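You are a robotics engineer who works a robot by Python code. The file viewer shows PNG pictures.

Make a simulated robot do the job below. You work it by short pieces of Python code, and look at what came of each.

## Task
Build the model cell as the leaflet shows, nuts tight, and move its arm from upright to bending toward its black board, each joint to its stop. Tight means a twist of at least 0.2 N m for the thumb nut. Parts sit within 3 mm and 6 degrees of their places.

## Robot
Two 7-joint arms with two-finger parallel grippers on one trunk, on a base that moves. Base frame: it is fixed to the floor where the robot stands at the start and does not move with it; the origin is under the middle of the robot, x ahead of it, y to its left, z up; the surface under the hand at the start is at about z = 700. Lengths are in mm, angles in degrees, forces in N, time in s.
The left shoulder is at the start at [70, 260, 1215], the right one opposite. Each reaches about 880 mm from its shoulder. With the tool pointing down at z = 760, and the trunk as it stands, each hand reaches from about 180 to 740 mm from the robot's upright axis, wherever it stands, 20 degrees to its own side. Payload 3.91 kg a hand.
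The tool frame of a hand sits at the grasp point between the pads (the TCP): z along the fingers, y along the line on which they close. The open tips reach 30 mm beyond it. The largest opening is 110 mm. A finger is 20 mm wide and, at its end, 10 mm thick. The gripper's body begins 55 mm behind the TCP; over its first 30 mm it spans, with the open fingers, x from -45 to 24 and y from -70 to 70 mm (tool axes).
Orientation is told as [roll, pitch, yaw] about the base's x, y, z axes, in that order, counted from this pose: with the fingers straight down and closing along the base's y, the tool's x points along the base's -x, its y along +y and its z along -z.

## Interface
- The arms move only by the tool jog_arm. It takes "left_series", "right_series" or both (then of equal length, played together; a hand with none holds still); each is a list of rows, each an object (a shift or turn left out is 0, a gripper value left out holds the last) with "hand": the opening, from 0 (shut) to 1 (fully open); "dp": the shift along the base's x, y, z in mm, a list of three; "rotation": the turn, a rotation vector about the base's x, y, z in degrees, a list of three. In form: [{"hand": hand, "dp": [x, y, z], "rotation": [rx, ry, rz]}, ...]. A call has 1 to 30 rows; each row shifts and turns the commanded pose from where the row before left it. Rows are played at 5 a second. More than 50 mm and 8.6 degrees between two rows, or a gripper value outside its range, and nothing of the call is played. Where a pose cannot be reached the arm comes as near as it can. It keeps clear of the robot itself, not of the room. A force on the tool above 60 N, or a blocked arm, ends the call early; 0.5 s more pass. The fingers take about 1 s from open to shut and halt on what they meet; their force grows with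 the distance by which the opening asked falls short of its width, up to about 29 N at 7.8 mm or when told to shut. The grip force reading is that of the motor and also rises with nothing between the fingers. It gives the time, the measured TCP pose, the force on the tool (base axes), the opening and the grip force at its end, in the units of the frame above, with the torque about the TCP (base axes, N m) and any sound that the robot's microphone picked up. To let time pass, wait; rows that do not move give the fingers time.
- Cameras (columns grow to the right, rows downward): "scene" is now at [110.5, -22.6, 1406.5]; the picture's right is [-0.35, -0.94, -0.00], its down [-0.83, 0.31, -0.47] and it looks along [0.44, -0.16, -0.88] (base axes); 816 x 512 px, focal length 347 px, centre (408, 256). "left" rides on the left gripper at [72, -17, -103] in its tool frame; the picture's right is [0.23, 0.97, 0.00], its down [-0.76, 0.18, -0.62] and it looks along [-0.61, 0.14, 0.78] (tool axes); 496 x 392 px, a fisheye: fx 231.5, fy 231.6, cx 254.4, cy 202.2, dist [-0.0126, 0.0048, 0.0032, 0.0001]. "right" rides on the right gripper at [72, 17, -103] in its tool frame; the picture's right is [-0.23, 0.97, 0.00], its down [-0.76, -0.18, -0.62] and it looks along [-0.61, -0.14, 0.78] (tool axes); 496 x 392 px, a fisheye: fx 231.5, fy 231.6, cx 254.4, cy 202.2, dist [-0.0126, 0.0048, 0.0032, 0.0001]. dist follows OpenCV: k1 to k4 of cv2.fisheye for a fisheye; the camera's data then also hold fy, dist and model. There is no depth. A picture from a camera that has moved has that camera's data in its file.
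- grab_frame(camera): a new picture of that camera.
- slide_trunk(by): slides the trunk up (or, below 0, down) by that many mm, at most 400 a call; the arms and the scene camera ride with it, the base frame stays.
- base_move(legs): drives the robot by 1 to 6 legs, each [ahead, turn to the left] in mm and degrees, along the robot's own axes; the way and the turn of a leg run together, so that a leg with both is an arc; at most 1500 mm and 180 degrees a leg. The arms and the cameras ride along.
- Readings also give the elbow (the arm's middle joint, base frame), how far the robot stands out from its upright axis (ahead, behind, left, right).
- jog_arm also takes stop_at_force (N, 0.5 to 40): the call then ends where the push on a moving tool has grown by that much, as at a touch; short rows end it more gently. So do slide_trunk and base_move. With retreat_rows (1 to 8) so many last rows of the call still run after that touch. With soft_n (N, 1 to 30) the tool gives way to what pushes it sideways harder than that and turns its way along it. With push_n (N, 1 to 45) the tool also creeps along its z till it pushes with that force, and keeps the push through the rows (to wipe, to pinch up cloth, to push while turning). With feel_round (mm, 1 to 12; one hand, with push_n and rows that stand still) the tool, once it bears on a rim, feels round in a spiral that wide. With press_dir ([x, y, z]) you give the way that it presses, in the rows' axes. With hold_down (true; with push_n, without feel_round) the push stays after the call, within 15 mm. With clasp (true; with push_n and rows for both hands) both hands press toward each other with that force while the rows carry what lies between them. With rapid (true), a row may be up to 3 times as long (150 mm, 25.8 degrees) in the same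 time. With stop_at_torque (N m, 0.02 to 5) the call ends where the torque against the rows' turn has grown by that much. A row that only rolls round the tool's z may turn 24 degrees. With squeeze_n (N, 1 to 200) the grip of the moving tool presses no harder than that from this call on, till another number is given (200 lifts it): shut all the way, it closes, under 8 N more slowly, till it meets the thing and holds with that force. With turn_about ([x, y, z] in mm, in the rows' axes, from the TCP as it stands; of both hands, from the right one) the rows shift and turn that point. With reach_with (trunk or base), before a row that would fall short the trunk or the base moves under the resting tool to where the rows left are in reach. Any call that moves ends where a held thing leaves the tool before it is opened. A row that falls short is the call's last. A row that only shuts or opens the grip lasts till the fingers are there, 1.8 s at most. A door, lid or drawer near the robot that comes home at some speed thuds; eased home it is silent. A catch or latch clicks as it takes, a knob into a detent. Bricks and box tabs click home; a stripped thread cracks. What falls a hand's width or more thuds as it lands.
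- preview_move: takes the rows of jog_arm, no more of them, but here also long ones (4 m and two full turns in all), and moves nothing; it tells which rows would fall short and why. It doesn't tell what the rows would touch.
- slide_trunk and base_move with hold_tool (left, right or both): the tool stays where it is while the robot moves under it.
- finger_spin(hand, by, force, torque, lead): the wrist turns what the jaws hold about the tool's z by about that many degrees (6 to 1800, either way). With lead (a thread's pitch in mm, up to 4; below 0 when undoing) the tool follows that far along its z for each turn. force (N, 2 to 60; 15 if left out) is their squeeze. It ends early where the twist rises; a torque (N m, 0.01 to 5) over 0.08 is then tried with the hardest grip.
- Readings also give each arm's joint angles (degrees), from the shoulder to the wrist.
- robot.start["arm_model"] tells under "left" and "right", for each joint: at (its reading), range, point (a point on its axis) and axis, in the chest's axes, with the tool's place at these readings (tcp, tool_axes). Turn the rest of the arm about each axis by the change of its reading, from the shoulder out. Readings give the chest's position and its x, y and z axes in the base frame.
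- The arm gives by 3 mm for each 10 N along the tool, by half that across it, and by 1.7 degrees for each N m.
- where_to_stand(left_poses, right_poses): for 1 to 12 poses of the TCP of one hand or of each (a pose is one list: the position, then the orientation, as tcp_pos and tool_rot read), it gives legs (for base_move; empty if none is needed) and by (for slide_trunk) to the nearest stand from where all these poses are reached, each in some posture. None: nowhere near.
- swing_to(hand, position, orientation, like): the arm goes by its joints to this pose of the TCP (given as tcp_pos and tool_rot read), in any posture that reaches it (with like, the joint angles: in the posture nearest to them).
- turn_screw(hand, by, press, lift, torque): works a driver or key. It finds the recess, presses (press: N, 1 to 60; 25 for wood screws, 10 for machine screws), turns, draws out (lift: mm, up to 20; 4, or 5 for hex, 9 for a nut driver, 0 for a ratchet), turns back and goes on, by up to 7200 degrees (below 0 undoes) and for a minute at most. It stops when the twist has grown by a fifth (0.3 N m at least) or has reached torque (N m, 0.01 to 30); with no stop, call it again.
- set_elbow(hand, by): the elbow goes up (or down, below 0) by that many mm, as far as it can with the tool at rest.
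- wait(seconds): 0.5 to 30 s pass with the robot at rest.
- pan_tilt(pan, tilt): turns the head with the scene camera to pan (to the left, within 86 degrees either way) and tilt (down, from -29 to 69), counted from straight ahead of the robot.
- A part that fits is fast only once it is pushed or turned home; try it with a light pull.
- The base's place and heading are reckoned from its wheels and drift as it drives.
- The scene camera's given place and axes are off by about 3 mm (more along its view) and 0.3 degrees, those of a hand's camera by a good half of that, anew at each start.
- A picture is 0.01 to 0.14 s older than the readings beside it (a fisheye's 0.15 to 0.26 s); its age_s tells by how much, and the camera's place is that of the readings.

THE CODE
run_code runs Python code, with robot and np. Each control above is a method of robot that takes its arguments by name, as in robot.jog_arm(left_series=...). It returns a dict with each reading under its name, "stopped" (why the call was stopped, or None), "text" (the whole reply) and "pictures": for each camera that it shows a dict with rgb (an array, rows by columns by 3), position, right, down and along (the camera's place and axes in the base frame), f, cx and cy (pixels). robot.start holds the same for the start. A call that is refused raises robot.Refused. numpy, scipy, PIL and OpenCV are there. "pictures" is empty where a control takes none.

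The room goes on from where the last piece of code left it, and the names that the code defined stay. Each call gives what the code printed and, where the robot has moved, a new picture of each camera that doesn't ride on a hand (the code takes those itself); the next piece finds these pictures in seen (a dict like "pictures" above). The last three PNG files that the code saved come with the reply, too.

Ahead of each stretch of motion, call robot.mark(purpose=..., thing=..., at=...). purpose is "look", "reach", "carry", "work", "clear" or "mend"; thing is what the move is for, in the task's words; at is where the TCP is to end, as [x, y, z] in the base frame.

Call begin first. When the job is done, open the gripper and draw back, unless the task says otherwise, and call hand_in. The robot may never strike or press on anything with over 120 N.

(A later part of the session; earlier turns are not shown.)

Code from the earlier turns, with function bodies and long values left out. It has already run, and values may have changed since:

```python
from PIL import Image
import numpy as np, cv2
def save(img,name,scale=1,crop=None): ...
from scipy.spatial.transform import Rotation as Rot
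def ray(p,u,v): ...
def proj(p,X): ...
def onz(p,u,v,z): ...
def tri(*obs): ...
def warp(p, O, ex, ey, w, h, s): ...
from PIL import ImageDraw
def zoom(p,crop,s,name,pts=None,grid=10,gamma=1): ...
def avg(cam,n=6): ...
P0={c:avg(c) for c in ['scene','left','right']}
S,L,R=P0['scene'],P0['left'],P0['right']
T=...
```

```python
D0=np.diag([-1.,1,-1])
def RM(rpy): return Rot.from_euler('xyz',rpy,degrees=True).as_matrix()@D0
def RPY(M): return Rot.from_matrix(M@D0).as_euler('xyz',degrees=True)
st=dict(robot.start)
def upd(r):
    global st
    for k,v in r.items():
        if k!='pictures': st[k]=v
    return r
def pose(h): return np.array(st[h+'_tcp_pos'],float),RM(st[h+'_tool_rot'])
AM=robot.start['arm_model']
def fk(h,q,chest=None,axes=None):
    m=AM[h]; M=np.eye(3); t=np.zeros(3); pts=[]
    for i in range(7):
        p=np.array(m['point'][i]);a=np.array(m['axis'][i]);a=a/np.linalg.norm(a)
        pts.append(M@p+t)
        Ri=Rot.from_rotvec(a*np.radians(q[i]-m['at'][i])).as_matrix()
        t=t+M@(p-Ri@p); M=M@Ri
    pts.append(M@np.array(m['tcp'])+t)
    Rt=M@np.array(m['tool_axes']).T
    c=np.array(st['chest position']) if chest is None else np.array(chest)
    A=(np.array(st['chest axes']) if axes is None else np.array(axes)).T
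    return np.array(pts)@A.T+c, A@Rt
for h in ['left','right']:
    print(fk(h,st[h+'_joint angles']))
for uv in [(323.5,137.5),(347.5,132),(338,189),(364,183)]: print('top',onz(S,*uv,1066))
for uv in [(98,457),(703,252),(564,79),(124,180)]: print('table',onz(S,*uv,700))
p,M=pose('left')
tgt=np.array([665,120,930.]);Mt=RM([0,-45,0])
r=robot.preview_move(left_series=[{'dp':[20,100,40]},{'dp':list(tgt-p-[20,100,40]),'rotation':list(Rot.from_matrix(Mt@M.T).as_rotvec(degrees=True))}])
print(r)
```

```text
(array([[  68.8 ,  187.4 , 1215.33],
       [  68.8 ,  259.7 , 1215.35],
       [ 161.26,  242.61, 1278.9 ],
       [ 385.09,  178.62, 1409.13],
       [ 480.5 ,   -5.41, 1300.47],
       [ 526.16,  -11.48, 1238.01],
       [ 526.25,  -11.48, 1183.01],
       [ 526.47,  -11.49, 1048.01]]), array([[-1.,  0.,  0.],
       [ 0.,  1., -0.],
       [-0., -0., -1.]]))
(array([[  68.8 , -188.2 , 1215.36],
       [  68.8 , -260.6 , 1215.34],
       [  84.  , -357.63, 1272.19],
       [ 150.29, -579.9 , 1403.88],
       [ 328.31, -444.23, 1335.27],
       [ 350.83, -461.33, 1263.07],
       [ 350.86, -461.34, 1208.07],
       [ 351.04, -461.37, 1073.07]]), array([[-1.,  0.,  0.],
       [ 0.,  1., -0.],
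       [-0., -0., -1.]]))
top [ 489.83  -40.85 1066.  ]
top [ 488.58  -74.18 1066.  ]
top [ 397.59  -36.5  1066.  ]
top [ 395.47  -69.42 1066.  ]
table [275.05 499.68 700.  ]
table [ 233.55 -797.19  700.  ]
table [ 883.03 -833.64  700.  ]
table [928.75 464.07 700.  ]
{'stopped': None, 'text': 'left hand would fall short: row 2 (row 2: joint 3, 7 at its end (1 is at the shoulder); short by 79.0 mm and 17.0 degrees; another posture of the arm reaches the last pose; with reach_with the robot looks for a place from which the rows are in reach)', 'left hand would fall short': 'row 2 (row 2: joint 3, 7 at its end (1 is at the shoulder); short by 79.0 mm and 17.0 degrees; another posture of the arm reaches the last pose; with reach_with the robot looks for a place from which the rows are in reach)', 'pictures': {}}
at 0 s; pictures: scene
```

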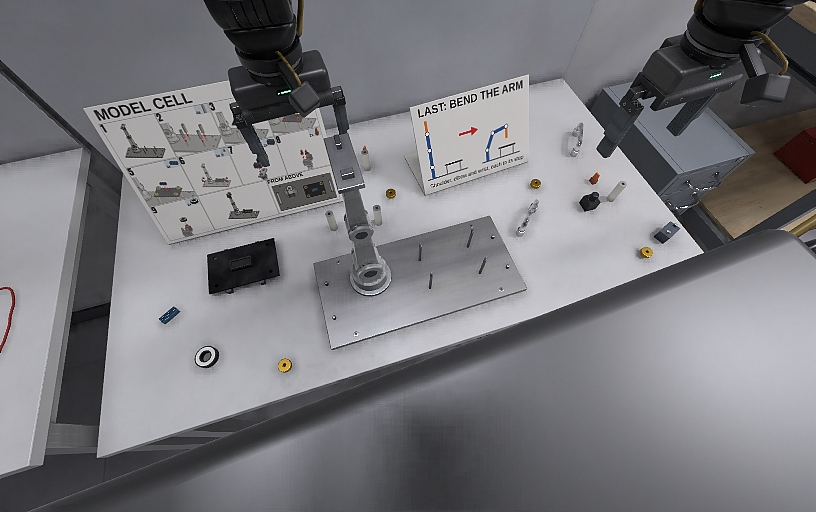

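```python
print('card',[onz(S,*uv,700) for uv in [(424.5,194.5),(527.5,161.5),(403,155)]])
print('armbase',onz(S,370,279,712))
def fkf(h,q,c,A):
    m=AMn[h]; M=np.eye(3); t=np.zeros(3); pts=np.zeros((8,3)); ax=np.zeros((7,3))
    for i in range(7):
        p=m['p'][i];a=m['a'][i];K=m['K'][i];th=np.radians(q[i]-m['at'][i])
        pts[i]=M@p+t; ax[i]=M@a
        Ri=np.eye(3)+np.sin(th)*K+(1-np.cos(th))*(K@K)
        t=t+M@(p-Ri@p); M=M@Ri
    pts[7]=M@m['tcp']+t
    return pts@A.T+c, A@M@m['Rt'], ax@A.T
AMn={}
for h in AM:
    m=AM[h];a=np.array(m['axis']);a/=np.linalg.norm(a,axis=1)[:,None]
    AMn[h]=dict(p=np.array(m['point']),a=a,at=np.array(m['at']),tcp=np.array(m['tcp']),Rt=Rot.from_matrix(np.array(m['tool_axes']).T).as_matrix(),
      K=[np.array([[0,-v[2],v[1]],[v[2],0,-v[0]],[-v[1],v[0],0]]) for v in a],lo=np.array(m['range'])[:,0],hi=np.array(m['range'])[:,1])
def chest(x=None,y=None,z=None,hd=None):
    c=np.array(st['chest position'],float);A=np.array(st['chest axes']).T
    if x is not None:c[0]=x
    if y is not None:c[1]=y
    if z is not None:c[2]=z
    if hd is not None:A=Rot.from_euler('z',hd,degrees=True).as_matrix()
    return c,A
def ik(h,p,M,q0,ch=None,it=60,marg=2):
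    c,A=ch if ch is not None else chest()
    q=np.array(q0,float);m=AMn[h];lo=m['lo']+marg;hi=m['hi']-marg;q=np.clip(q,lo,hi)
    for k in range(it):
        pts,Rt,ax=fkf(h,q,c,A)
        e=np.r_[(p-pts[7])/300,Rot.from_matrix(M@Rt.T).as_rotvec()]
        if np.linalg.norm(e)<2e-4:break
        J=np.vstack([np.cross(ax,pts[7]-pts[:7]).T/300,ax.T])
        free=np.ones(7,bool)
        for _ in range(3):
            Jf=J*free
            dq=np.degrees(Jf.T@np.linalg.solve(Jf@Jf.T+1e-3*np.eye(6),e))
            bad=((q<=lo+1e-6)&(dq<0))|((q>=hi-1e-6)&(dq>0))
            if not bad.any():break
            free&=~bad
        n=np.abs(dq).max()
        if n>15:dq*=15/n
        q=np.clip(q+dq,lo,hi)
    return q,float(np.linalg.norm(e)*300),pts
def seg(a,b,n=10): return a+(b-a)*np.linspace(0,1,n)[:,None]
def armspheres(pts,M=None,w=110):
    out=[(seg(pts[1],pts[3]),60),(seg(pts[3],pts[4]),52),(seg(pts[4],pts[5],4),48)]
    z=(pts[7]-pts[5]);z/=np.linalg.norm(z)
    out.append((seg(pts[5],pts[7]-z*110,5),44))
    return out
def dbox(X,lo,hi): 
    return np.linalg.norm(np.maximum(np.maximum(np.array(lo)-X,X-np.array(hi)),0),axis=-1)
HEADTOP=1080
def dmodel(X):
    return np.minimum(dbox(X,[415,-85,700],[472,-25,1060]),dbox(X,[393,-76,1055],[492,-35,HEADTOP]))
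def clear(pts): return min(float((dmodel(X)-r).min()) for X,r in armspheres(pts))
rng=np.random.default_rng(0)
def sols(h,p,M,ch=None,n=40):
    m=AMn[h];out=[]
    for i in range(n):
        q,e,pts=ik(h,np.array(p,float),M,m['lo']+(m['hi']-m['lo'])*rng.random(7),ch)
        if e<1: out.append((clear(pts),q,pts[3]))
    out.sort(key=lambda a:-a[0]); return out
def show(h,p,rpy,ch=None,k=4):
    o=sols(h,p,RM(rpy) if np.ndim(rpy)==1 else rpy,ch)
    print(h,p,rpy if np.ndim(rpy)==1 else RPY(rpy),len(o))
    if o:
        for i in sorted(set(np.linspace(0,len(o)-1,k).astype(int))): print('   clr %.0f'%o[i][0],o[i][1].round(),o[i][2].round())
show('left',[665,120,930],[0,-45,0])
show('left',[665,120,930],[0,80,180])
show('left',[570,208,735],[0,0,90])
show('left',[570,208,735],[0,0,-90])
show('left',[400,-227,800],[0,0,-90])
show('left',[400,-227,800],[0,0,90])
show('right',[400,-227,800],[0,0,90])
show('right',[598,-10,760],[0,0,90])
show('right',[320,163,735],[0,0,90])
```

```text
card [array([ 612.64, -253.15,  700.  ]), array([ 619.47, -554.02,  700.  ]), array([ 757.95, -247.7 ,  700.  ])]
armbase [430.8  -52.38 712.  ]
left [665, 120, 930] [0, -45, 0] 8
   clr 108 [ 47.  11. -33.  90. -70. -79. 103.] [361. 312. 979.]
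   clr 108 [ 81.  20. -91.  91. -65. -50. 150.] [ 430.  360. 1156.]
   clr 108 [  98.   13. -121.   93.  -51.  -38.  167.] [ 442.  322. 1251.]
   clr 30 [ 35. -21. -13.  89.  75. -67. -64.] [295. 118. 945.]
left [665, 120, 930] [0, 80, 180] 25
   clr 97 [  58.   21. -102.   93.   65.  -61. -139.] [ 373.  369. 1016.]
   clr 86 [ 17.  -5. -25.  97.  30. -33. 170.] [205. 211. 864.]
   clr 79 [ 14. -19.  -8.  98.  17. -30. 157.] [182. 134. 875.]
   clr 65 [  95.   -2. -145.   94.  -56.  -77.   22.] [ 447.  226. 1225.]
left [570, 208, 735] [0, 0, 90] 16
   clr 205 [  34.   -6.   17.   62.  -75. -105.  153.] [307. 232. 921.]
   clr 198 [  26.   -3.   -2.   76.   -9. -102.  102.] [263. 237. 890.]
   clr 179 [  26.   -2.   -9.   76.   11. -102.   88.] [264. 243. 890.]
   clr 127 [  36.   -2.  -27.   59.   82. -105.   32.] [314. 233. 927.]
left [570, 208, 735] [0, 0, -90] 12
   clr 205 [ 62.  19. -76.  60. -79. -25.  35.] [ 396.  357. 1048.]
   clr 195 [  83.   15. -128.   70.  -50.    6.   60.] [ 435.  334. 1149.]
   clr 190 [  88.   10. -145.   73.  -36.   12.   71.] [ 444.  307. 1179.]
   clr 172 [  27.   -1.  -12.   75.   19. -102.  -98.] [266. 244. 891.]
left [400, -227, 800] [0, 0, -90] 0
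left [400, -227, 800] [0, 0, 90] 0
right [400, -227, 800] [0, 0, 90] 8
   clr 95 [ 70.  36. -95. 117. -82. -22.  81.] [ 375. -456. 1103.]
   clr 94 [  74.   35. -102.  117.  -77.  -21.   81.] [ 382. -453. 1121.]
   clr 92 [  89.   29. -126.  119.  -57.  -17.   84.] [ 411. -424. 1194.]
   clr 91 [  99.   20. -145.  119.  -39.  -15.   88.] [ 429. -375. 1247.]
right [598, -10, 760] [0, 0, 90] 14
   clr -16 [ 48. -14. -15.  39. -54. -87. -15.] [ 360. -163.  992.]
   clr -52 [ 39. -16. -18.  53.  -6. -95. -60.] [ 318. -145.  953.]
   clr -52 [  74.  -17. -112.   22.  -69.    9.   44.] [ 404. -121. 1104.]
   clr -52 [ 39. -17. -20.  54.   4. -95. -68.] [ 316. -142.  953.]
right [320, 163, 735] [0, 0, 90] 7
   clr 142 [  16.  -20.  -66.   77.   28. -104.  -50.] [ 175. -102.  887.]
   clr 122 [  13.  -21.  -55.   79.   -5. -103.  -28.] [ 161. -101.  883.]
   clr 122 [  13.  -21.  -55.   79.   -5. -103.  -27.] [ 161. -101.  883.]
   clr 122 [  13.  -21.  -55.   79.   -5. -103.  -27.] [ 161. -101.  883.]
at 0 s; pictures: none, as the robot has not moved
```

```python
BL=onz(S,168.3,244,700); BR=(onz(L,219,145.5,700)+onz(R,416.5,177.3,700))/2
print(BL,BR,onz(L,378.5,190,700))
lex=(BR-BL)/np.linalg.norm(BR-BL)
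TL=onz(S,83.3,108,977); print(TL,(TL-BL)@lex,np.linalg.norm(TL-BL))
lup=(TL-BL)-lex*((TL-BL)@lex); LH=np.linalg.norm(lup); lup/=LH; LW=np.linalg.norm(BR-BL); ln=np.cross(lex,lup); print(lex,lup,ln,LW,LH)
Image.fromarray(warp(S,BL+lup*(LH+10)-lex*10,lex,-lup,LW+20,LH+20,3)).save('a.png')
CAM={'left':dict(pos=np.array([72,-17,-103.]),right=np.array([0.23,0.97,0]),down=np.array([-0.76,0.18,-0.62]),along=np.array([-0.61,0.14,0.78])),
     'right':dict(pos=np.array([72,17,-103.]),right=np.array([-0.23,0.97,0]),down=np.array([-0.76,-0.18,-0.62]),along=np.array([-0.61,-0.14,0.78]))}
for h in CAM:
    p,M=pose(h); c=P0[h]
    CAM[h]=dict(pos=M.T@(c['position']-p),right=M.T@c['right'],down=M.T@c['down'],along=M.T@c['along']); print(CAM[h])
def vcam(h,p,M):
    c=dict(P0[h]); k=CAM[h]; c['position']=np.array(p)+M@k['pos']
    for a in ['right','down','along']: c[a]=M@k[a]
    return c
def handpts(p,M,w=110):
    P=[[sx*10,sy*(w/2+10),z] for sx in(-1,1) for sy in(-1,1) for z in(30,0,-30)]+[[x,y,z] for x in(-45,24) for y in(-70,0,70) for z in(-55,-85,-110)]+[[x,y,z] for x in (55,95) for y in(-35,35) for z in(-90,-125)]
    return np.array(p)+np.array(P,float)@M.T
for tgt,Mt in [([670,90,900],RM([0,-30,0])@Rot.from_euler('z',-35,degrees=True).as_matrix()),([670,130,900],RM([0,-30,0])@Rot.from_euler('z',-20,degrees=True).as_matrix()),([660,150,900],RM([0,-25,25]))]:
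    c=vcam('left',tgt,Mt)
    print(tgt,RPY(Mt),'cam',c['position'],'leaf clr',((handpts(tgt,Mt)-BL)@ln).min())
    for row in [0.72,0.44,0.16]:
        print([tuple(proj(c,BL+lex*LW*a+lup*LH*row).round().astype(int).tolist()) for a in(.125,.375,.625,.875)])
    p,M=pose('left')
    print(robot.preview_move(left_series=[{'dp':[20,70,10],'rotation':[0,0,20]},{'dp':list(tgt-p-[20,70,10]),'rotation':list(Rot.from_matrix(Mt@(Rot.from_euler('z',20,degrees=True).as_matrix()@M).T).as_rotvec(degrees=True))}])['text'])
```

```text
[686.66 364.26 700.  ] [668.42 -54.15 700.  ] [690.28 364.19 700.  ]
[812.15 344.32 977.  ] 14.447995694001644 304.7520392574345
[-0.04 -1.    0.  ] [ 0.41 -0.02  0.91] [-0.91  0.04  0.41] 418.8020080640771 304.40936393611645
{'pos': array([  71.15,  -16.66, -104.5 ]), 'right': array([ 0.23,  0.97, -0.  ]), 'down': array([-0.76,  0.18, -0.62]), 'along': array([-0.61,  0.14,  0.78])}
{'pos': array([  72.62,   16.3 , -101.43]), 'right': array([-0.23,  0.97, -0.  ]), 'down': array([-0.76, -0.18, -0.62]), 'along': array([-0.61, -0.14,  0.78])}
[670, 90, 900] [-18.32 -24.18  38.96] cam [575.55  35.55 966.13] leaf clr 34.54778147920061
[(309, 295), (264, 266), (192, 214), (101, 139)]
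[(343, 248), (309, 207), (251, 144), (171, 64)]
[(372, 203), (345, 155), (300, 89), (236, 15)]
every row is in reach
[670, 130, 900] [-11.17 -28.02  22.8 ] cam [564.79  90.01 959.92] leaf clr 43.76115441871885
[(331, 276), (268, 249), (174, 206), (77, 154)]
[(360, 217), (304, 177), (219, 123), (124, 71)]
[(382, 161), (334, 114), (261, 57), (176, 9)]
every row is in reach
[660, 150, 900] [ -0. -25.  25.] cam [568.58  88.99 964.64] leaf clr 44.30415584624744
[(298, 265), (232, 245), (133, 211), (31, 167)]
[(319, 204), (260, 170), (171, 122), (75, 76)]
[(335, 149), (284, 106), (211, 55), (126, 10)]
every row is in reach
at 0 s; pictures: scene, a.png
```

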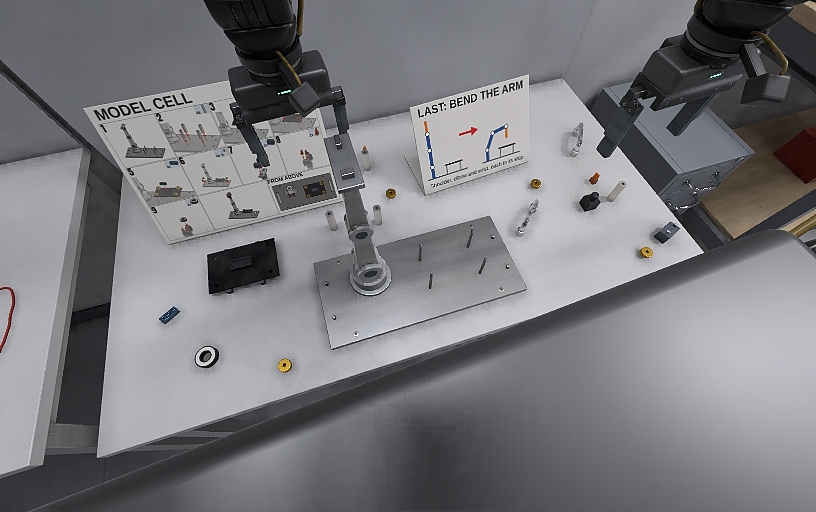

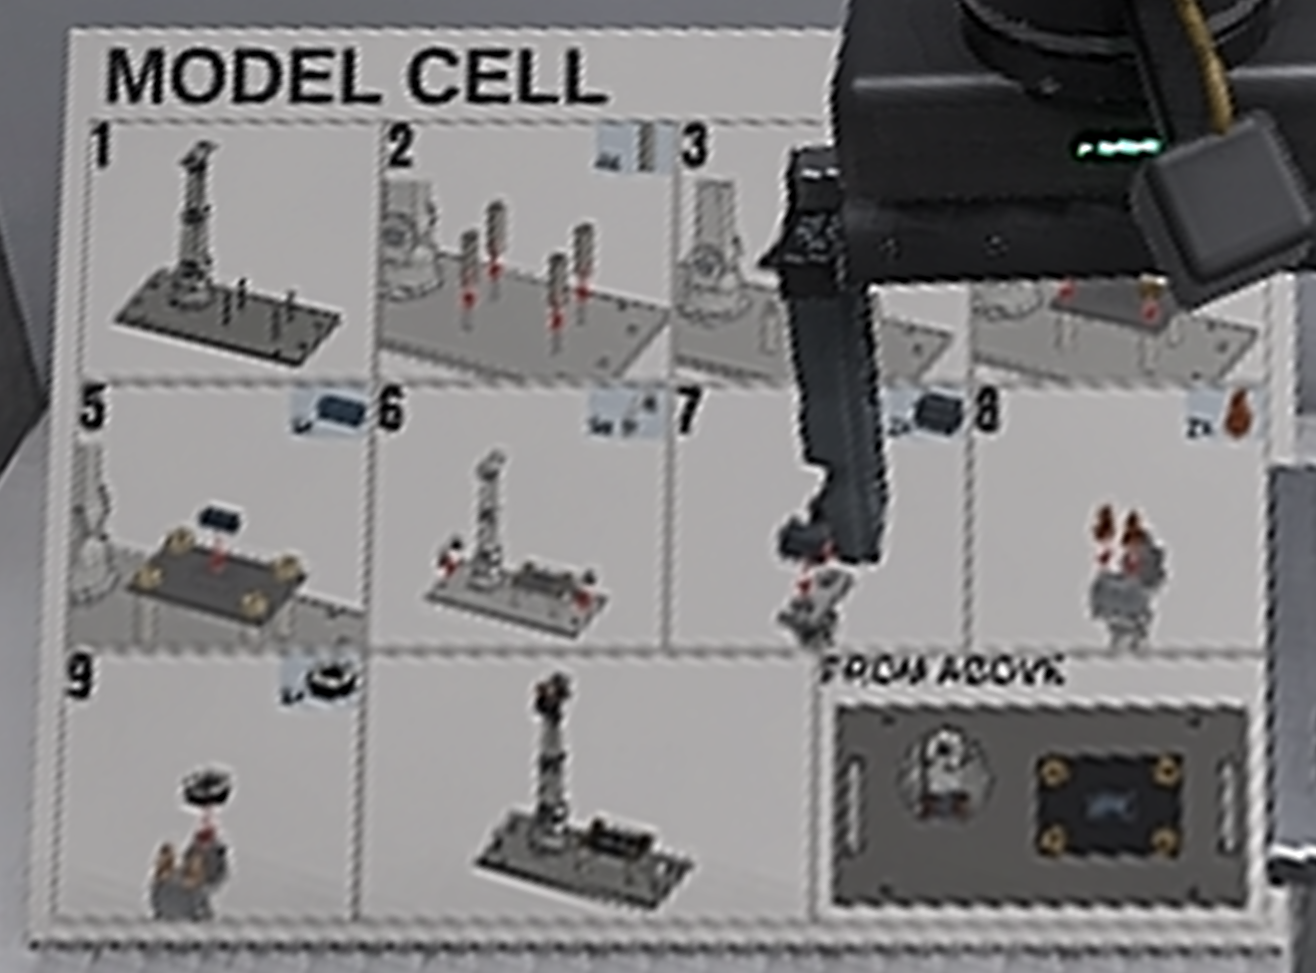

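```python
from scipy.spatial.transform import Slerp
from scipy.ndimage import gaussian_filter1d
def Rz(a): return Rot.from_euler('z',a,degrees=True).as_matrix()
def Ry(a): return Rot.from_euler('y',a,degrees=True).as_matrix()
def Rx(a): return Rot.from_euler('x',a,degrees=True).as_matrix()
def ang(A,B): return np.degrees(Rot.from_matrix(A@B.T).magnitude())
def plan(h,wps,v=42,w=7.5,start=None,smooth=0.7,n=None):
    """wps: list of (pos, M or None, opening mm or None[, mm per row]); returns poses per row"""
    p,M=pose(h) if start is None else start[:2]
    g=st[h+'_grip_width'] if start is None or len(start)<3 else start[2]
    Ps=[np.array(p,float)];Ms=[M];G=[g];Tt=[0];useg=False
    for wp in wps:
        q=np.array(wp[0],float);N=Ms[-1] if len(wp)<2 or wp[1] is None else wp[1]
        gg=G[-1] if len(wp)<3 or wp[2] is None else wp[2]
        if len(wp)>2 and wp[2] is not None: useg=True
        vv=v if len(wp)<4 else wp[3]
        Tt.append(Tt[-1]+max(np.linalg.norm(q-Ps[-1])/vv,ang(N,Ms[-1])/w,1e-3));Ps.append(q);Ms.append(N);G.append(gg)
    Tt=np.array(Tt);dt=0.05;pad=2*smooth+1e-6
    ts=np.arange(-pad-4*smooth,Tt[-1]+pad+4*smooth+dt,dt);tc=np.clip(ts,0,Tt[-1])
    Pp=np.stack([np.interp(tc,Tt,np.array(Ps)[:,i]) for i in range(3)],1);Gg=np.interp(tc,Tt,G)
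    Q=Slerp(Tt,Rot.from_matrix(Ms))(tc).as_quat()
    for i in range(1,len(Q)):
        if Q[i]@Q[i-1]<0:Q[i]=-Q[i]
    if smooth>0:
        Pp=gaussian_filter1d(Pp,smooth/dt,axis=0,mode='nearest');Q=gaussian_filter1d(Q,smooth/dt,axis=0,mode='nearest')
    a,b=-1.3*smooth,Tt[-1]+1.3*smooth
    if n is None:n=max(1,int(np.ceil(b-a)))
    out=[]
    for t in np.linspace(a,b,n+1)[1:]:
        i=int(np.argmin(abs(ts-t)));out.append([Pp[i],Rot.from_quat(Q[i]).as_matrix(),Gg[i] if useg else None])
    out[-1]=[Ps[-1],Ms[-1],G[-1] if useg else None]
    return out
def torows(h,pl,start=None):
    p,M=pose(h) if start is None else start[:2]
    rows=[]
    for q,N,g in pl:
        r={'dp':[round(float(x),3) for x in q-p],'rotation':[round(float(x),4) for x in Rot.from_matrix(N@M.T).as_rotvec(degrees=True)]}
        if g is not None:r['hand']=float(np.clip(g/110,0,1))
        rows.append(r);p,M=q,N
    return rows
def sim(h,pl,ch=None,q=None,verbose=True):
    q=np.array(st[h+'_joint angles']) if q is None else q;cl=[];er=[];hc=[]
    for p,M,g in pl:
        q,e,pts=ik(h,p,M,q,ch);cl.append(clear(pts));er.append(e);hc.append(dmodel(handpts(p,M,110 if g is None else g)).min())
    if verbose:print('sim',len(pl),'rows; arm clr %.0f hand clr %.0f err %.1f'%(min(cl),min(hc),max(er)),q.round(),pts[3].round())
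    return q
def rep(h=None,r=None):
    for k in ([h] if h else ['left','right']):
        pts,_=fk(k,st[k+'_joint angles'])
        print(k,'t',st['time'],'tcp',st[k+'_tcp_pos'],'rot',st[k+'_tool_rot'],'F',st[k+'_force'],'T',st[k+'_ft_torque'],'w',st[k+'_grip_width'],st[k+'_grasp_force'],'\n   q',st[k+'_joint angles'],'elb',st[k+'_elbow'],'clr %.0f'%clear(pts),'chest',st['chest position'])
    if r is not None:
        if r['stopped']:print('STOPPED',r['stopped'])
        known=set(robot.start.keys())
        for k in r:
            if k not in known and k!='pictures':print('  ',k,':',r[k])
def prev(h,pl):
    rows=torows(h,pl)
    if len(rows)>30:
        idx=np.unique(np.linspace(0,len(pl)-1,30).round().astype(int));rows=torows(h,[pl[i] for i in idx])
    t=robot.preview_move(**{h+'_series':rows})['text'];print('preview:',t);return t=='every row is in reach'
def play(h,pl,quiet=False,**kw):
    rows=torows(h,pl);k=int(np.ceil(len(rows)/30))
    for part in np.array_split(np.arange(len(rows)),k):
        r=upd(robot.jog_arm(**{h+'_series':[rows[i] for i in part]},**kw))
        if r['stopped']:break
    if not quiet:rep(h,r)
    return r
def mark(purpose,thing,at): robot.mark(purpose=purpose,thing=thing,at=[round(float(x),1) for x in at])
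tgt=[672,95,900];Mt=RM([0,-32,0])@Rz(-30)
pl=plan('left',[([560,60,1050],Rz(18)@Ry(-6)@D0),(tgt,Mt)])
sim('left',pl)
if prev('left',pl):
    mark('look','leaflet',tgt)
    play('left',pl)
    PL1=avg('left')
    Image.fromarray(warp(PL1,BL+lup*(LH+10)-lex*10,lex,-lup,LW+20,LH+20,3.5)).save('a.png')
    save(PL1['rgb'],'b.png',2.5)
```

```text
sim 9 rows; arm clr 48 hand clr 28 err 0.0 [ 105.   -1. -142.   83.  -37.  -11. -154.] [ 441.  237. 1289.]
preview: every row is in reach
left t 2.4 tcp [674.5, 95.7, 900.1] rot [-17.1, -27.1, 34.0] F [-0.5, -0.2, -0.1] T [0.01, 0.01, 0.01] w 109.8 0.1 
   q [103.0, 1.5, -137.1, 81.5, -41.0, -12.3, -157.6] elb [446.6, 251.6, 1278.0] clr 102 chest [1.8, -0.5, 1215.6]
   left joints allow a turn about the tool's z of : [20.0, -360.0]
at 2 s; pictures: scene, a.png, b.png
```

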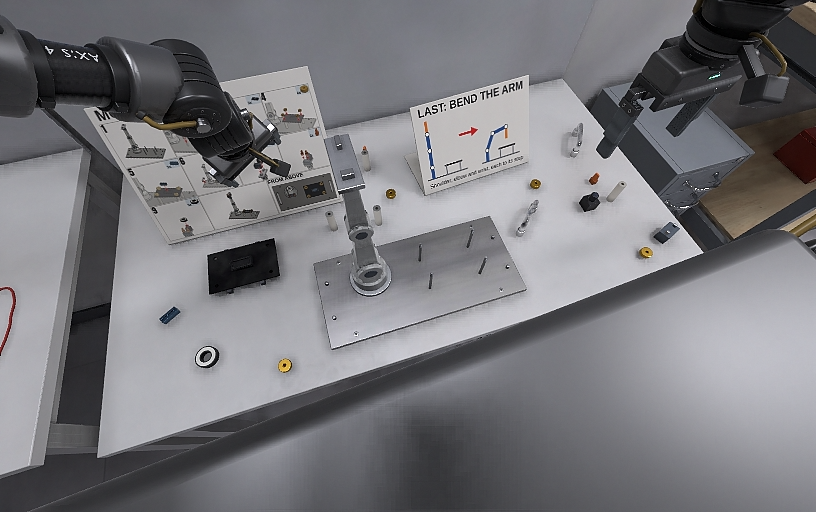

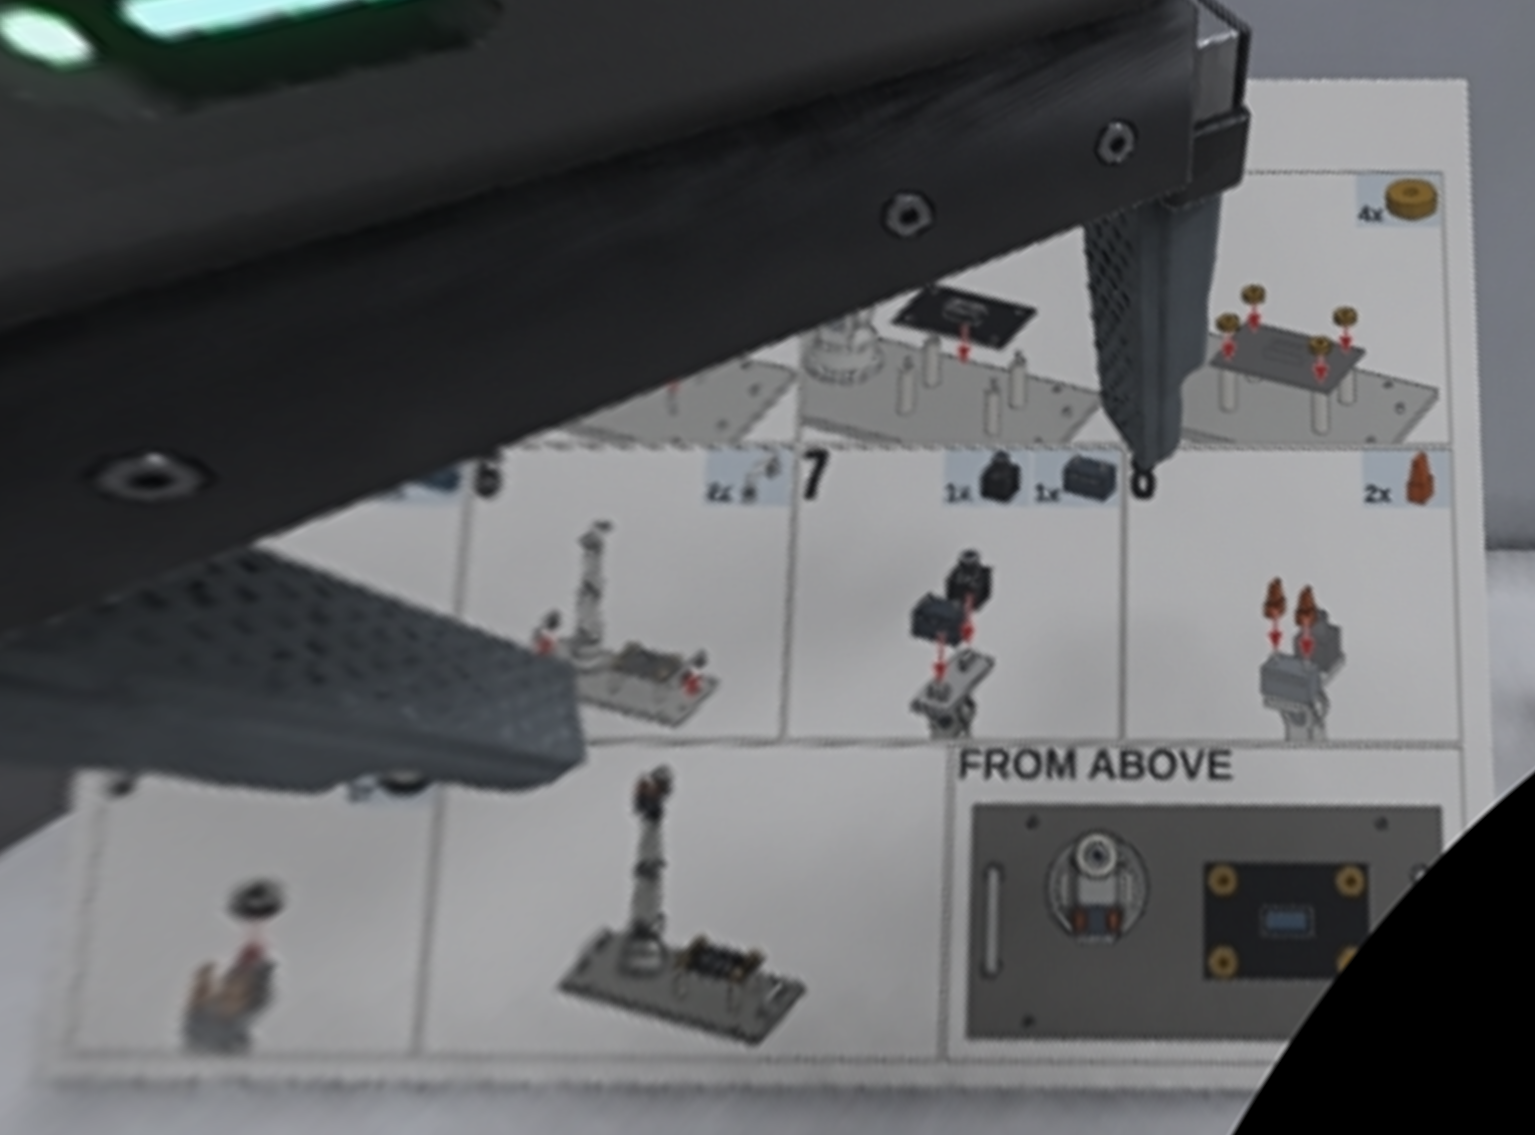

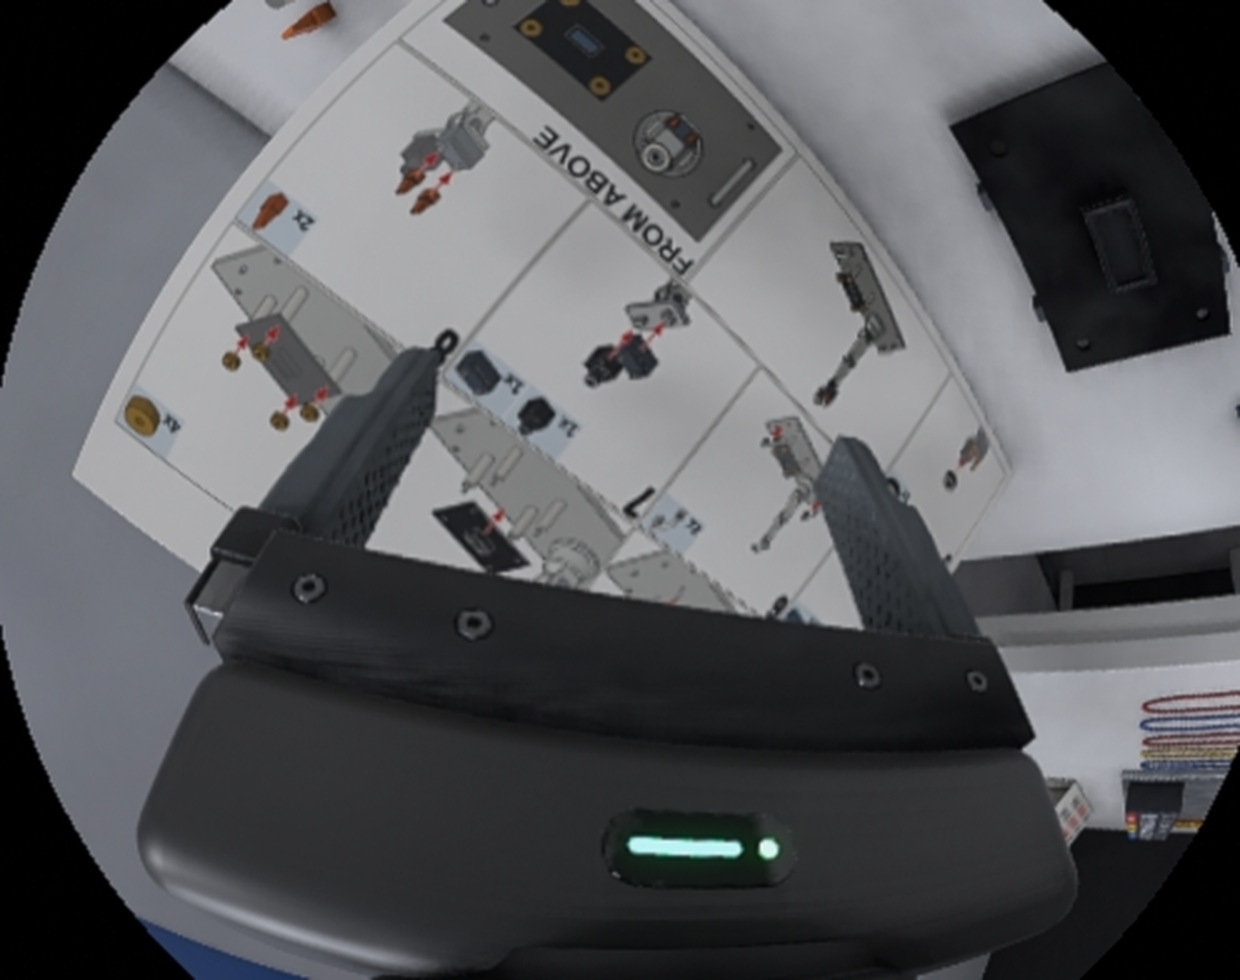

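```python
O=BL+lup*(LH+10)-lex*10
def panel(p,x0,y0,x1,y1,s): return warp(p,O+lex*x0/3.5-lup*y0/3.5,lex,-lup,(x1-x0)/3.5,(y1-y0)/3.5,s)
def g(img,gm=0.7): return (255*np.clip(img/190.,0,1)**gm).astype(np.uint8)
PL1=avg('left',16)
Image.fromarray(g(panel(PL1,880,440,1460,750,9))).save('a.png')
Image.fromarray(g(panel(PL1,960,790,1460,1050,10))).save('b.png')
zoom(PL1,(370,10,496,160),8,'c.png',gamma=0.45)
print(PL1['position'],vcam('left',*pose('left'))['position'],fk('left',st['left_joint angles'])[0][-1],st['robot x, y, heading'],st['right_tcp_pos'],st['right_joint angles'])
```

```text
[573.5  43.8 960.1] [574.14  45.87 960.96] [675.59  96.11 898.82] [1.5, -3.0, -0.0] [352.0, -461.6, 1073.1] [-15.2, 121.2, 15.5, 130.3, -68.2, 21.1, 142.9]
at 2 s; pictures: a.png, b.png, c.png
```

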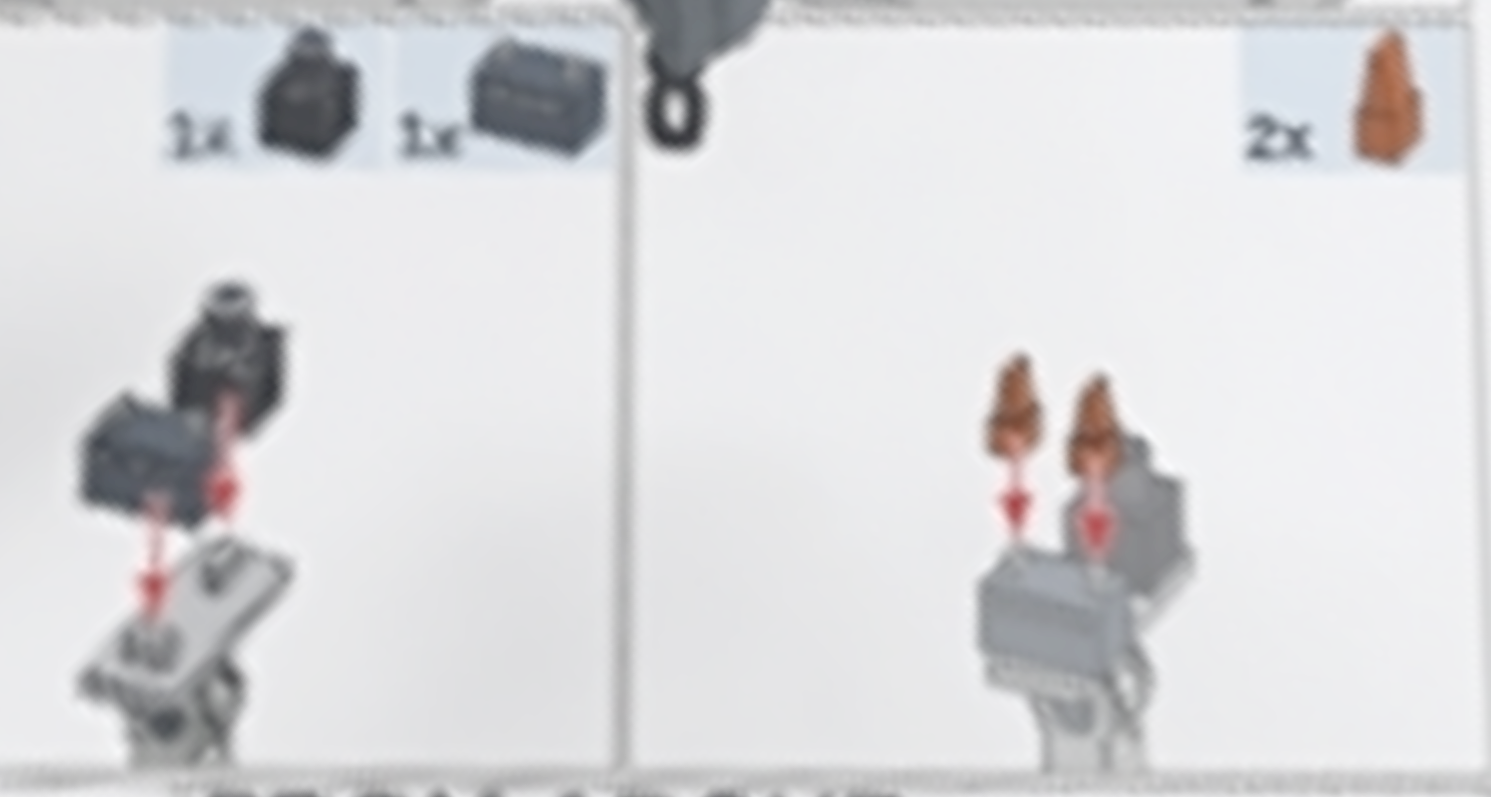

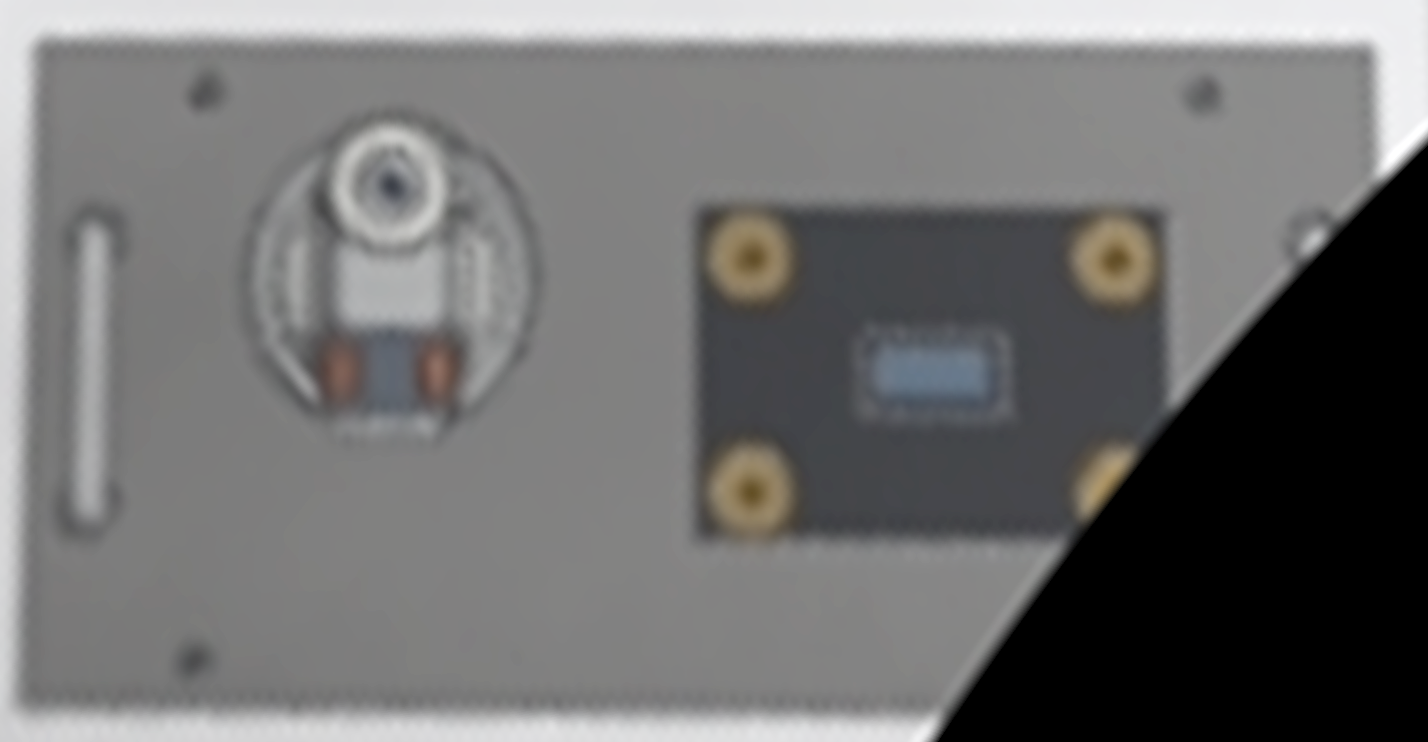

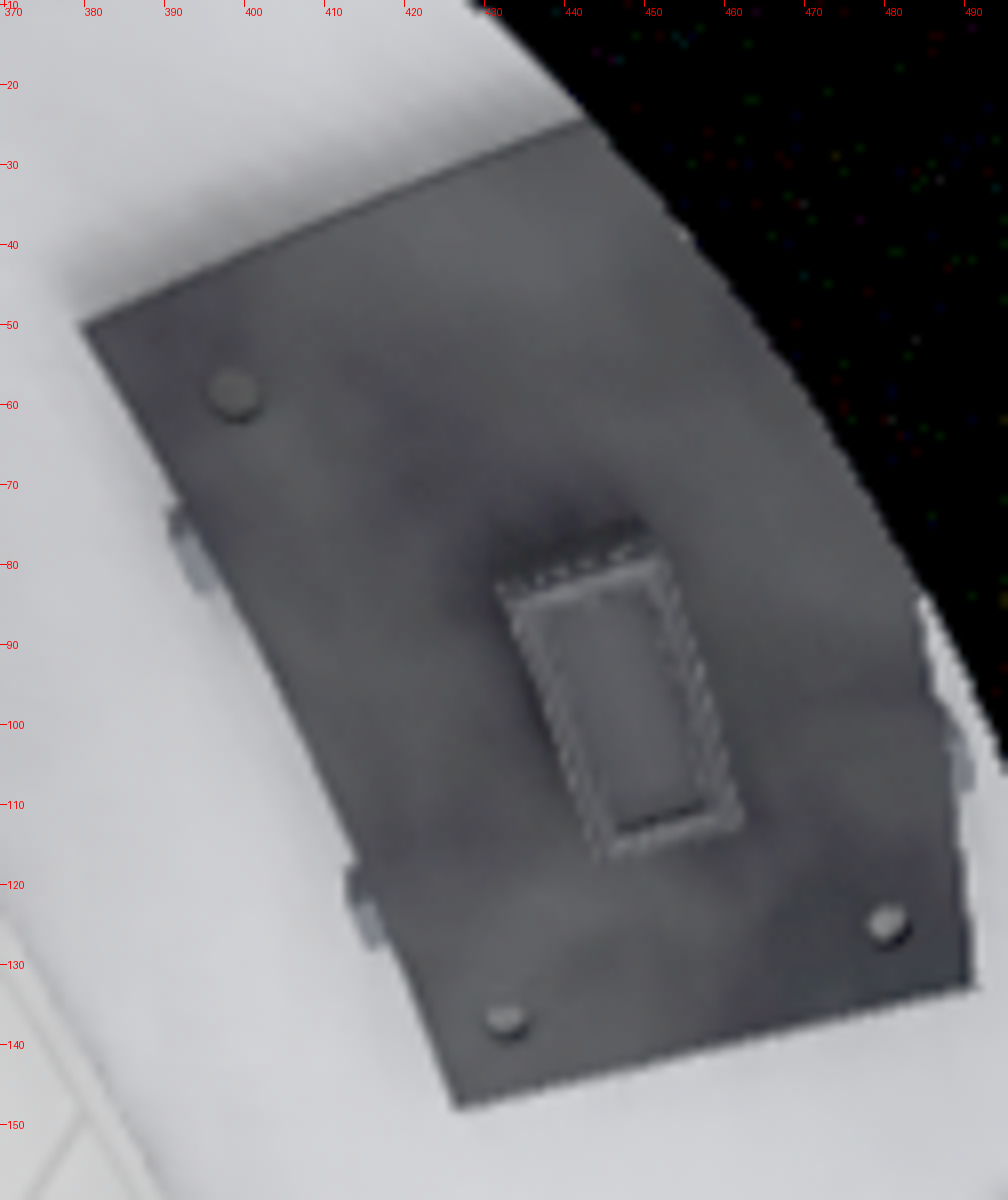

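```python
cBL=onz(S,424.5,194.5,700);cBR=onz(S,527.5,161.5,700)
print('card top',[onz(S,*uv,z) for uv in[(410,106),(528.5,75)] for z in (880,900)])
print('leaf TR',tri((R,447,280.5),(seen['scene'],306.5,66.5)))
cex=(cBR-cBL)/np.linalg.norm(cBR-cBL);cW=np.linalg.norm(cBR-cBL);cup=np.array([0.41,0.01,0.91]);cH=215
def dcard(X,O,ex,up,W,H):
    n=np.cross(ex,up);d=X-O;a=d@ex;b=d@up;c=d@n
    da=np.maximum(np.maximum(-a,a-W),0);db=np.maximum(np.maximum(-b,b-H),0)
    d1=np.sqrt(da**2+db**2+c**2)
    # foot lying back on the table
    f=np.cross([0,0,1.],ex);e=d@f
    d2=np.sqrt(da**2+np.maximum(np.maximum(-e,e-0.7*H),0)**2+d[...,2]**2)
    return np.minimum(d1,d2)
def dmodel(X):
    d=np.minimum(dbox(X,[410,-80,700],[468,-28,1060]),dbox(X,[393,-76,1055],[492,-35,HEADTOP]))
    d=np.minimum(d,dbox(X,[400,-88,700],[475,-20,810]))
    return np.minimum(d,np.minimum(dcard(X,BL,lex,lup,LW,LH),dcard(X,cBL,cex,cup,cW,cH)))
def TT(az,tilt,camtop=True):
    # tool leaning: fingers point down and toward azimuth az; tilt from vertical; closing axis level
    return Rz(az)@Ry(-tilt)@(RM([0,0,180]) if camtop else D0)
def tcp_for(X,M,d): return np.array(X,float)-M[:,2]*d
for cz in (1215,1120):
  ch=chest(z=cz);print('--- chest',cz)
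  for nm,X,az,t in [('sp1',[598,-10,742],55,45),('sp1',[598,-10,742],40,50),('sp2',[574,-117,742],30,35),('sp3',[756,-142,742],5,45),('sp4',[436,-682,742],-30,35),('FL',[438,-170,750],50,40),('NR',[362,-283,750],50,40)]:
    M=TT(az,t);p=tcp_for(X,M,15)
    print(nm,az,t,'hand clr %.0f'%dmodel(handpts(p,M,50)).min());show('right',p.round(),M,ch,3)
```

```text
card top [array([ 724.8 , -254.74,  880.  ]), array([ 701.46, -245.93,  900.  ]), array([ 728.19, -556.07,  880.  ]), array([ 704.73, -535.8 ,  900.  ])]
leaf TR (array([797.2 , -61.11, 972.65]), [0.18, 0.24])
--- chest 1215
sp1 55 45 hand clr 0
right [592. -19. 753.] [   0.   45. -125.] 25
   clr 20 [  81.    9. -143.   80.    8.  -15.  -76.] [ 440. -302. 1134.]
   clr 20 [  67.   20. -109.   80.  -12.  -15.  -99.] [ 404. -361. 1060.]
   clr 20 [ 20. -14.   9.  75. -51. -61. 170.] [ 229. -171.  881.]
sp1 40 50 hand clr 0
right [589. -17. 752.] [   0.   50. -140.] 21
   clr -16 [  72.   15. -127.   85.    4.  -32.  -81.] [ 419. -334. 1082.]
   clr -16 [ 12. -20.   6.  84. -26. -55. 158.] [ 173. -134.  872.]
   clr -16 [ 12. -16.   1.  84. -28. -53. 166.] [ 177. -159.  865.]
sp2 30 35 hand clr 7
right [ 567. -121.  754.] [   0.   35. -150.] 22
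   clr 38 [  87.   15. -144.   95.   -8.  -32.  -51.] [ 440. -341. 1171.]
   clr 38 [ 11. -13.   6.  95. -23. -74. 167.] [ 171. -177.  858.]
   clr 30 [ 11. -21.   9.  95.  -0. -76. 139.] [ 167. -130.  872.]
sp3 5 45 hand clr 19
right [ 745. -143.  753.] [   0.   45. -175.] 24
   clr 58 [  35.   -2.  -20.   55.    2.  -45. -166.] [ 314. -238.  923.]
   clr 58 [ 64.  14. -97.  53. -20. -32. -75.] [ 406. -320. 1046.]
   clr 4 [ 36. -20.  17.  54.  16. -39. 145.] [ 308. -141.  943.]
sp4 -30 35 hand clr 188
right [ 429. -678.  754.] [ -0.  35. 150.] 22
   clr 253 [  54.   80. -104.   87.  -11.  -23.  -61.] [ 144. -628. 1154.]
   clr 253 [ -11.   49.   19.   84.  -43.  -39. -107.] [  56. -552.  972.]
   clr 205 [ 36.   5.  79.  86.  26. -74.  99.] [ 299. -321.  917.]
FL 50 40 hand clr 46
right [ 432. -177.  761.] [   0.   40. -130.] 11
   clr 104 [  23.   47.  -55.  116.  -37.  -35. -120.] [ 197. -519.  967.]
   clr 104 [  18.   44.  -47.  116.  -42.  -36. -122.] [ 182. -508.  949.]
   clr 61 [ 81. -14. 145. 113.  82. -46. -77.] [ 435. -184. 1134.]
NR 50 40 hand clr 168
right [ 356. -290.  761.] [   0.   40. -130.] 11
   clr 230 [  73.   63. -144.  122.   17.  -22. -122.] [ 245. -589. 1135.]
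   clr 230 [   2.   65.  -44.  122.  -25.  -23. -130.] [ 100. -595. 1038.]
   clr 230 [  72.   63. -142.  122.   16.  -22. -123.] [ 241. -590. 1133.]
--- chest 1120
sp1 55 45 hand clr 0
right [592. -19. 753.] [   0.   45. -125.] 12
   clr 20 [ 66.  25. -89.  92. -33. -22. -99.] [ 398. -392.  977.]
   clr 20 [  93.   14. -138.   94.   -0.  -17.  -73.] [ 445. -330. 1115.]
   clr 20 [  28.  -21.   21.   84.  -82.  -76. -166.] [ 268. -135.  820.]
sp1 40 50 hand clr 0
right [589. -17. 752.] [   0.   50. -140.] 13
   clr -16 [ 66.  25. -95.  98. -21. -39. -90.] [ 396. -390.  972.]
   clr -16 [  32.   13.  -39.   97.  -42.  -51. -127.] [ 287. -329.  815.]
   clr -16 [  17.  -13.   -2.   96.  -45.  -66. -170.] [ 208. -173.  777.]
sp2 30 35 hand clr 7
right [ 567. -121.  754.] [   0.   35. -150.] 15
   clr 38 [ 59.  31. -72. 104. -60. -43. -71.] [ 366. -431.  952.]
   clr 38 [ 16. -21.  11. 107. -25. -92. 163.] [ 197. -130.  786.]
   clr -23 [ 24.  -7. -23. 101.  82. -96.  95.] [ 247. -199.  789.]
sp3 5 45 hand clr 19
right [ 745. -143.  753.] [   0.   45. -175.] 19
   clr 58 [  42.    9.  -33.   70.  -18.  -60. -134.] [ 343. -303.  858.]
   clr 58 [  85.   14. -120.   69.  -30.  -29.  -44.] [ 442. -328. 1070.]
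   clr -9 [ 37. -21.   9.  69.  28. -55. 140.] [ 310. -130.  855.]
sp4 -30 35 hand clr 188
right [ 429. -678.  754.] [ -0.  35. 150.] 36
   clr 253 [-64.  91.  31.  98. -27. -24. -60.] [ 101. -639. 1105.]
   clr 253 [  7.  90. -39.  98. -28. -25. -61.] [  98. -639. 1100.]
   clr 233 [ 78.  17. 107.  93.  70. -46.  13.] [ 415. -401. 1041.]
FL 50 40 hand clr 46
right [ 432. -177.  761.] [   0.   40. -130.] 9
   clr 104 [  73.   53. -110.  130.  -23.  -36.  -93.] [ 310. -544. 1038.]
   clr 104 [ 27.  43. -37. 129. -70. -37. -95.] [ 224. -506.  874.]
   clr 104 [  94.   42. -145.  130.    2.  -36.  -91.] [ 366. -500. 1116.]
NR 50 40 hand clr 168
right [ 356. -290.  761.] [   0.   40. -130.] 9
   clr 230 [  24.   77.  -60.  136.  -28.  -25. -112.] [ 132. -623. 1025.]
   clr 230 [  75.   77. -122.  136.  -11.  -25. -114.] [ 176. -623. 1076.]
   clr 230 [  38.   78.  -77.  136.  -23.  -25. -113.] [ 143. -625. 1040.]
at 2 s; pictures: none, as the robot has not moved
```

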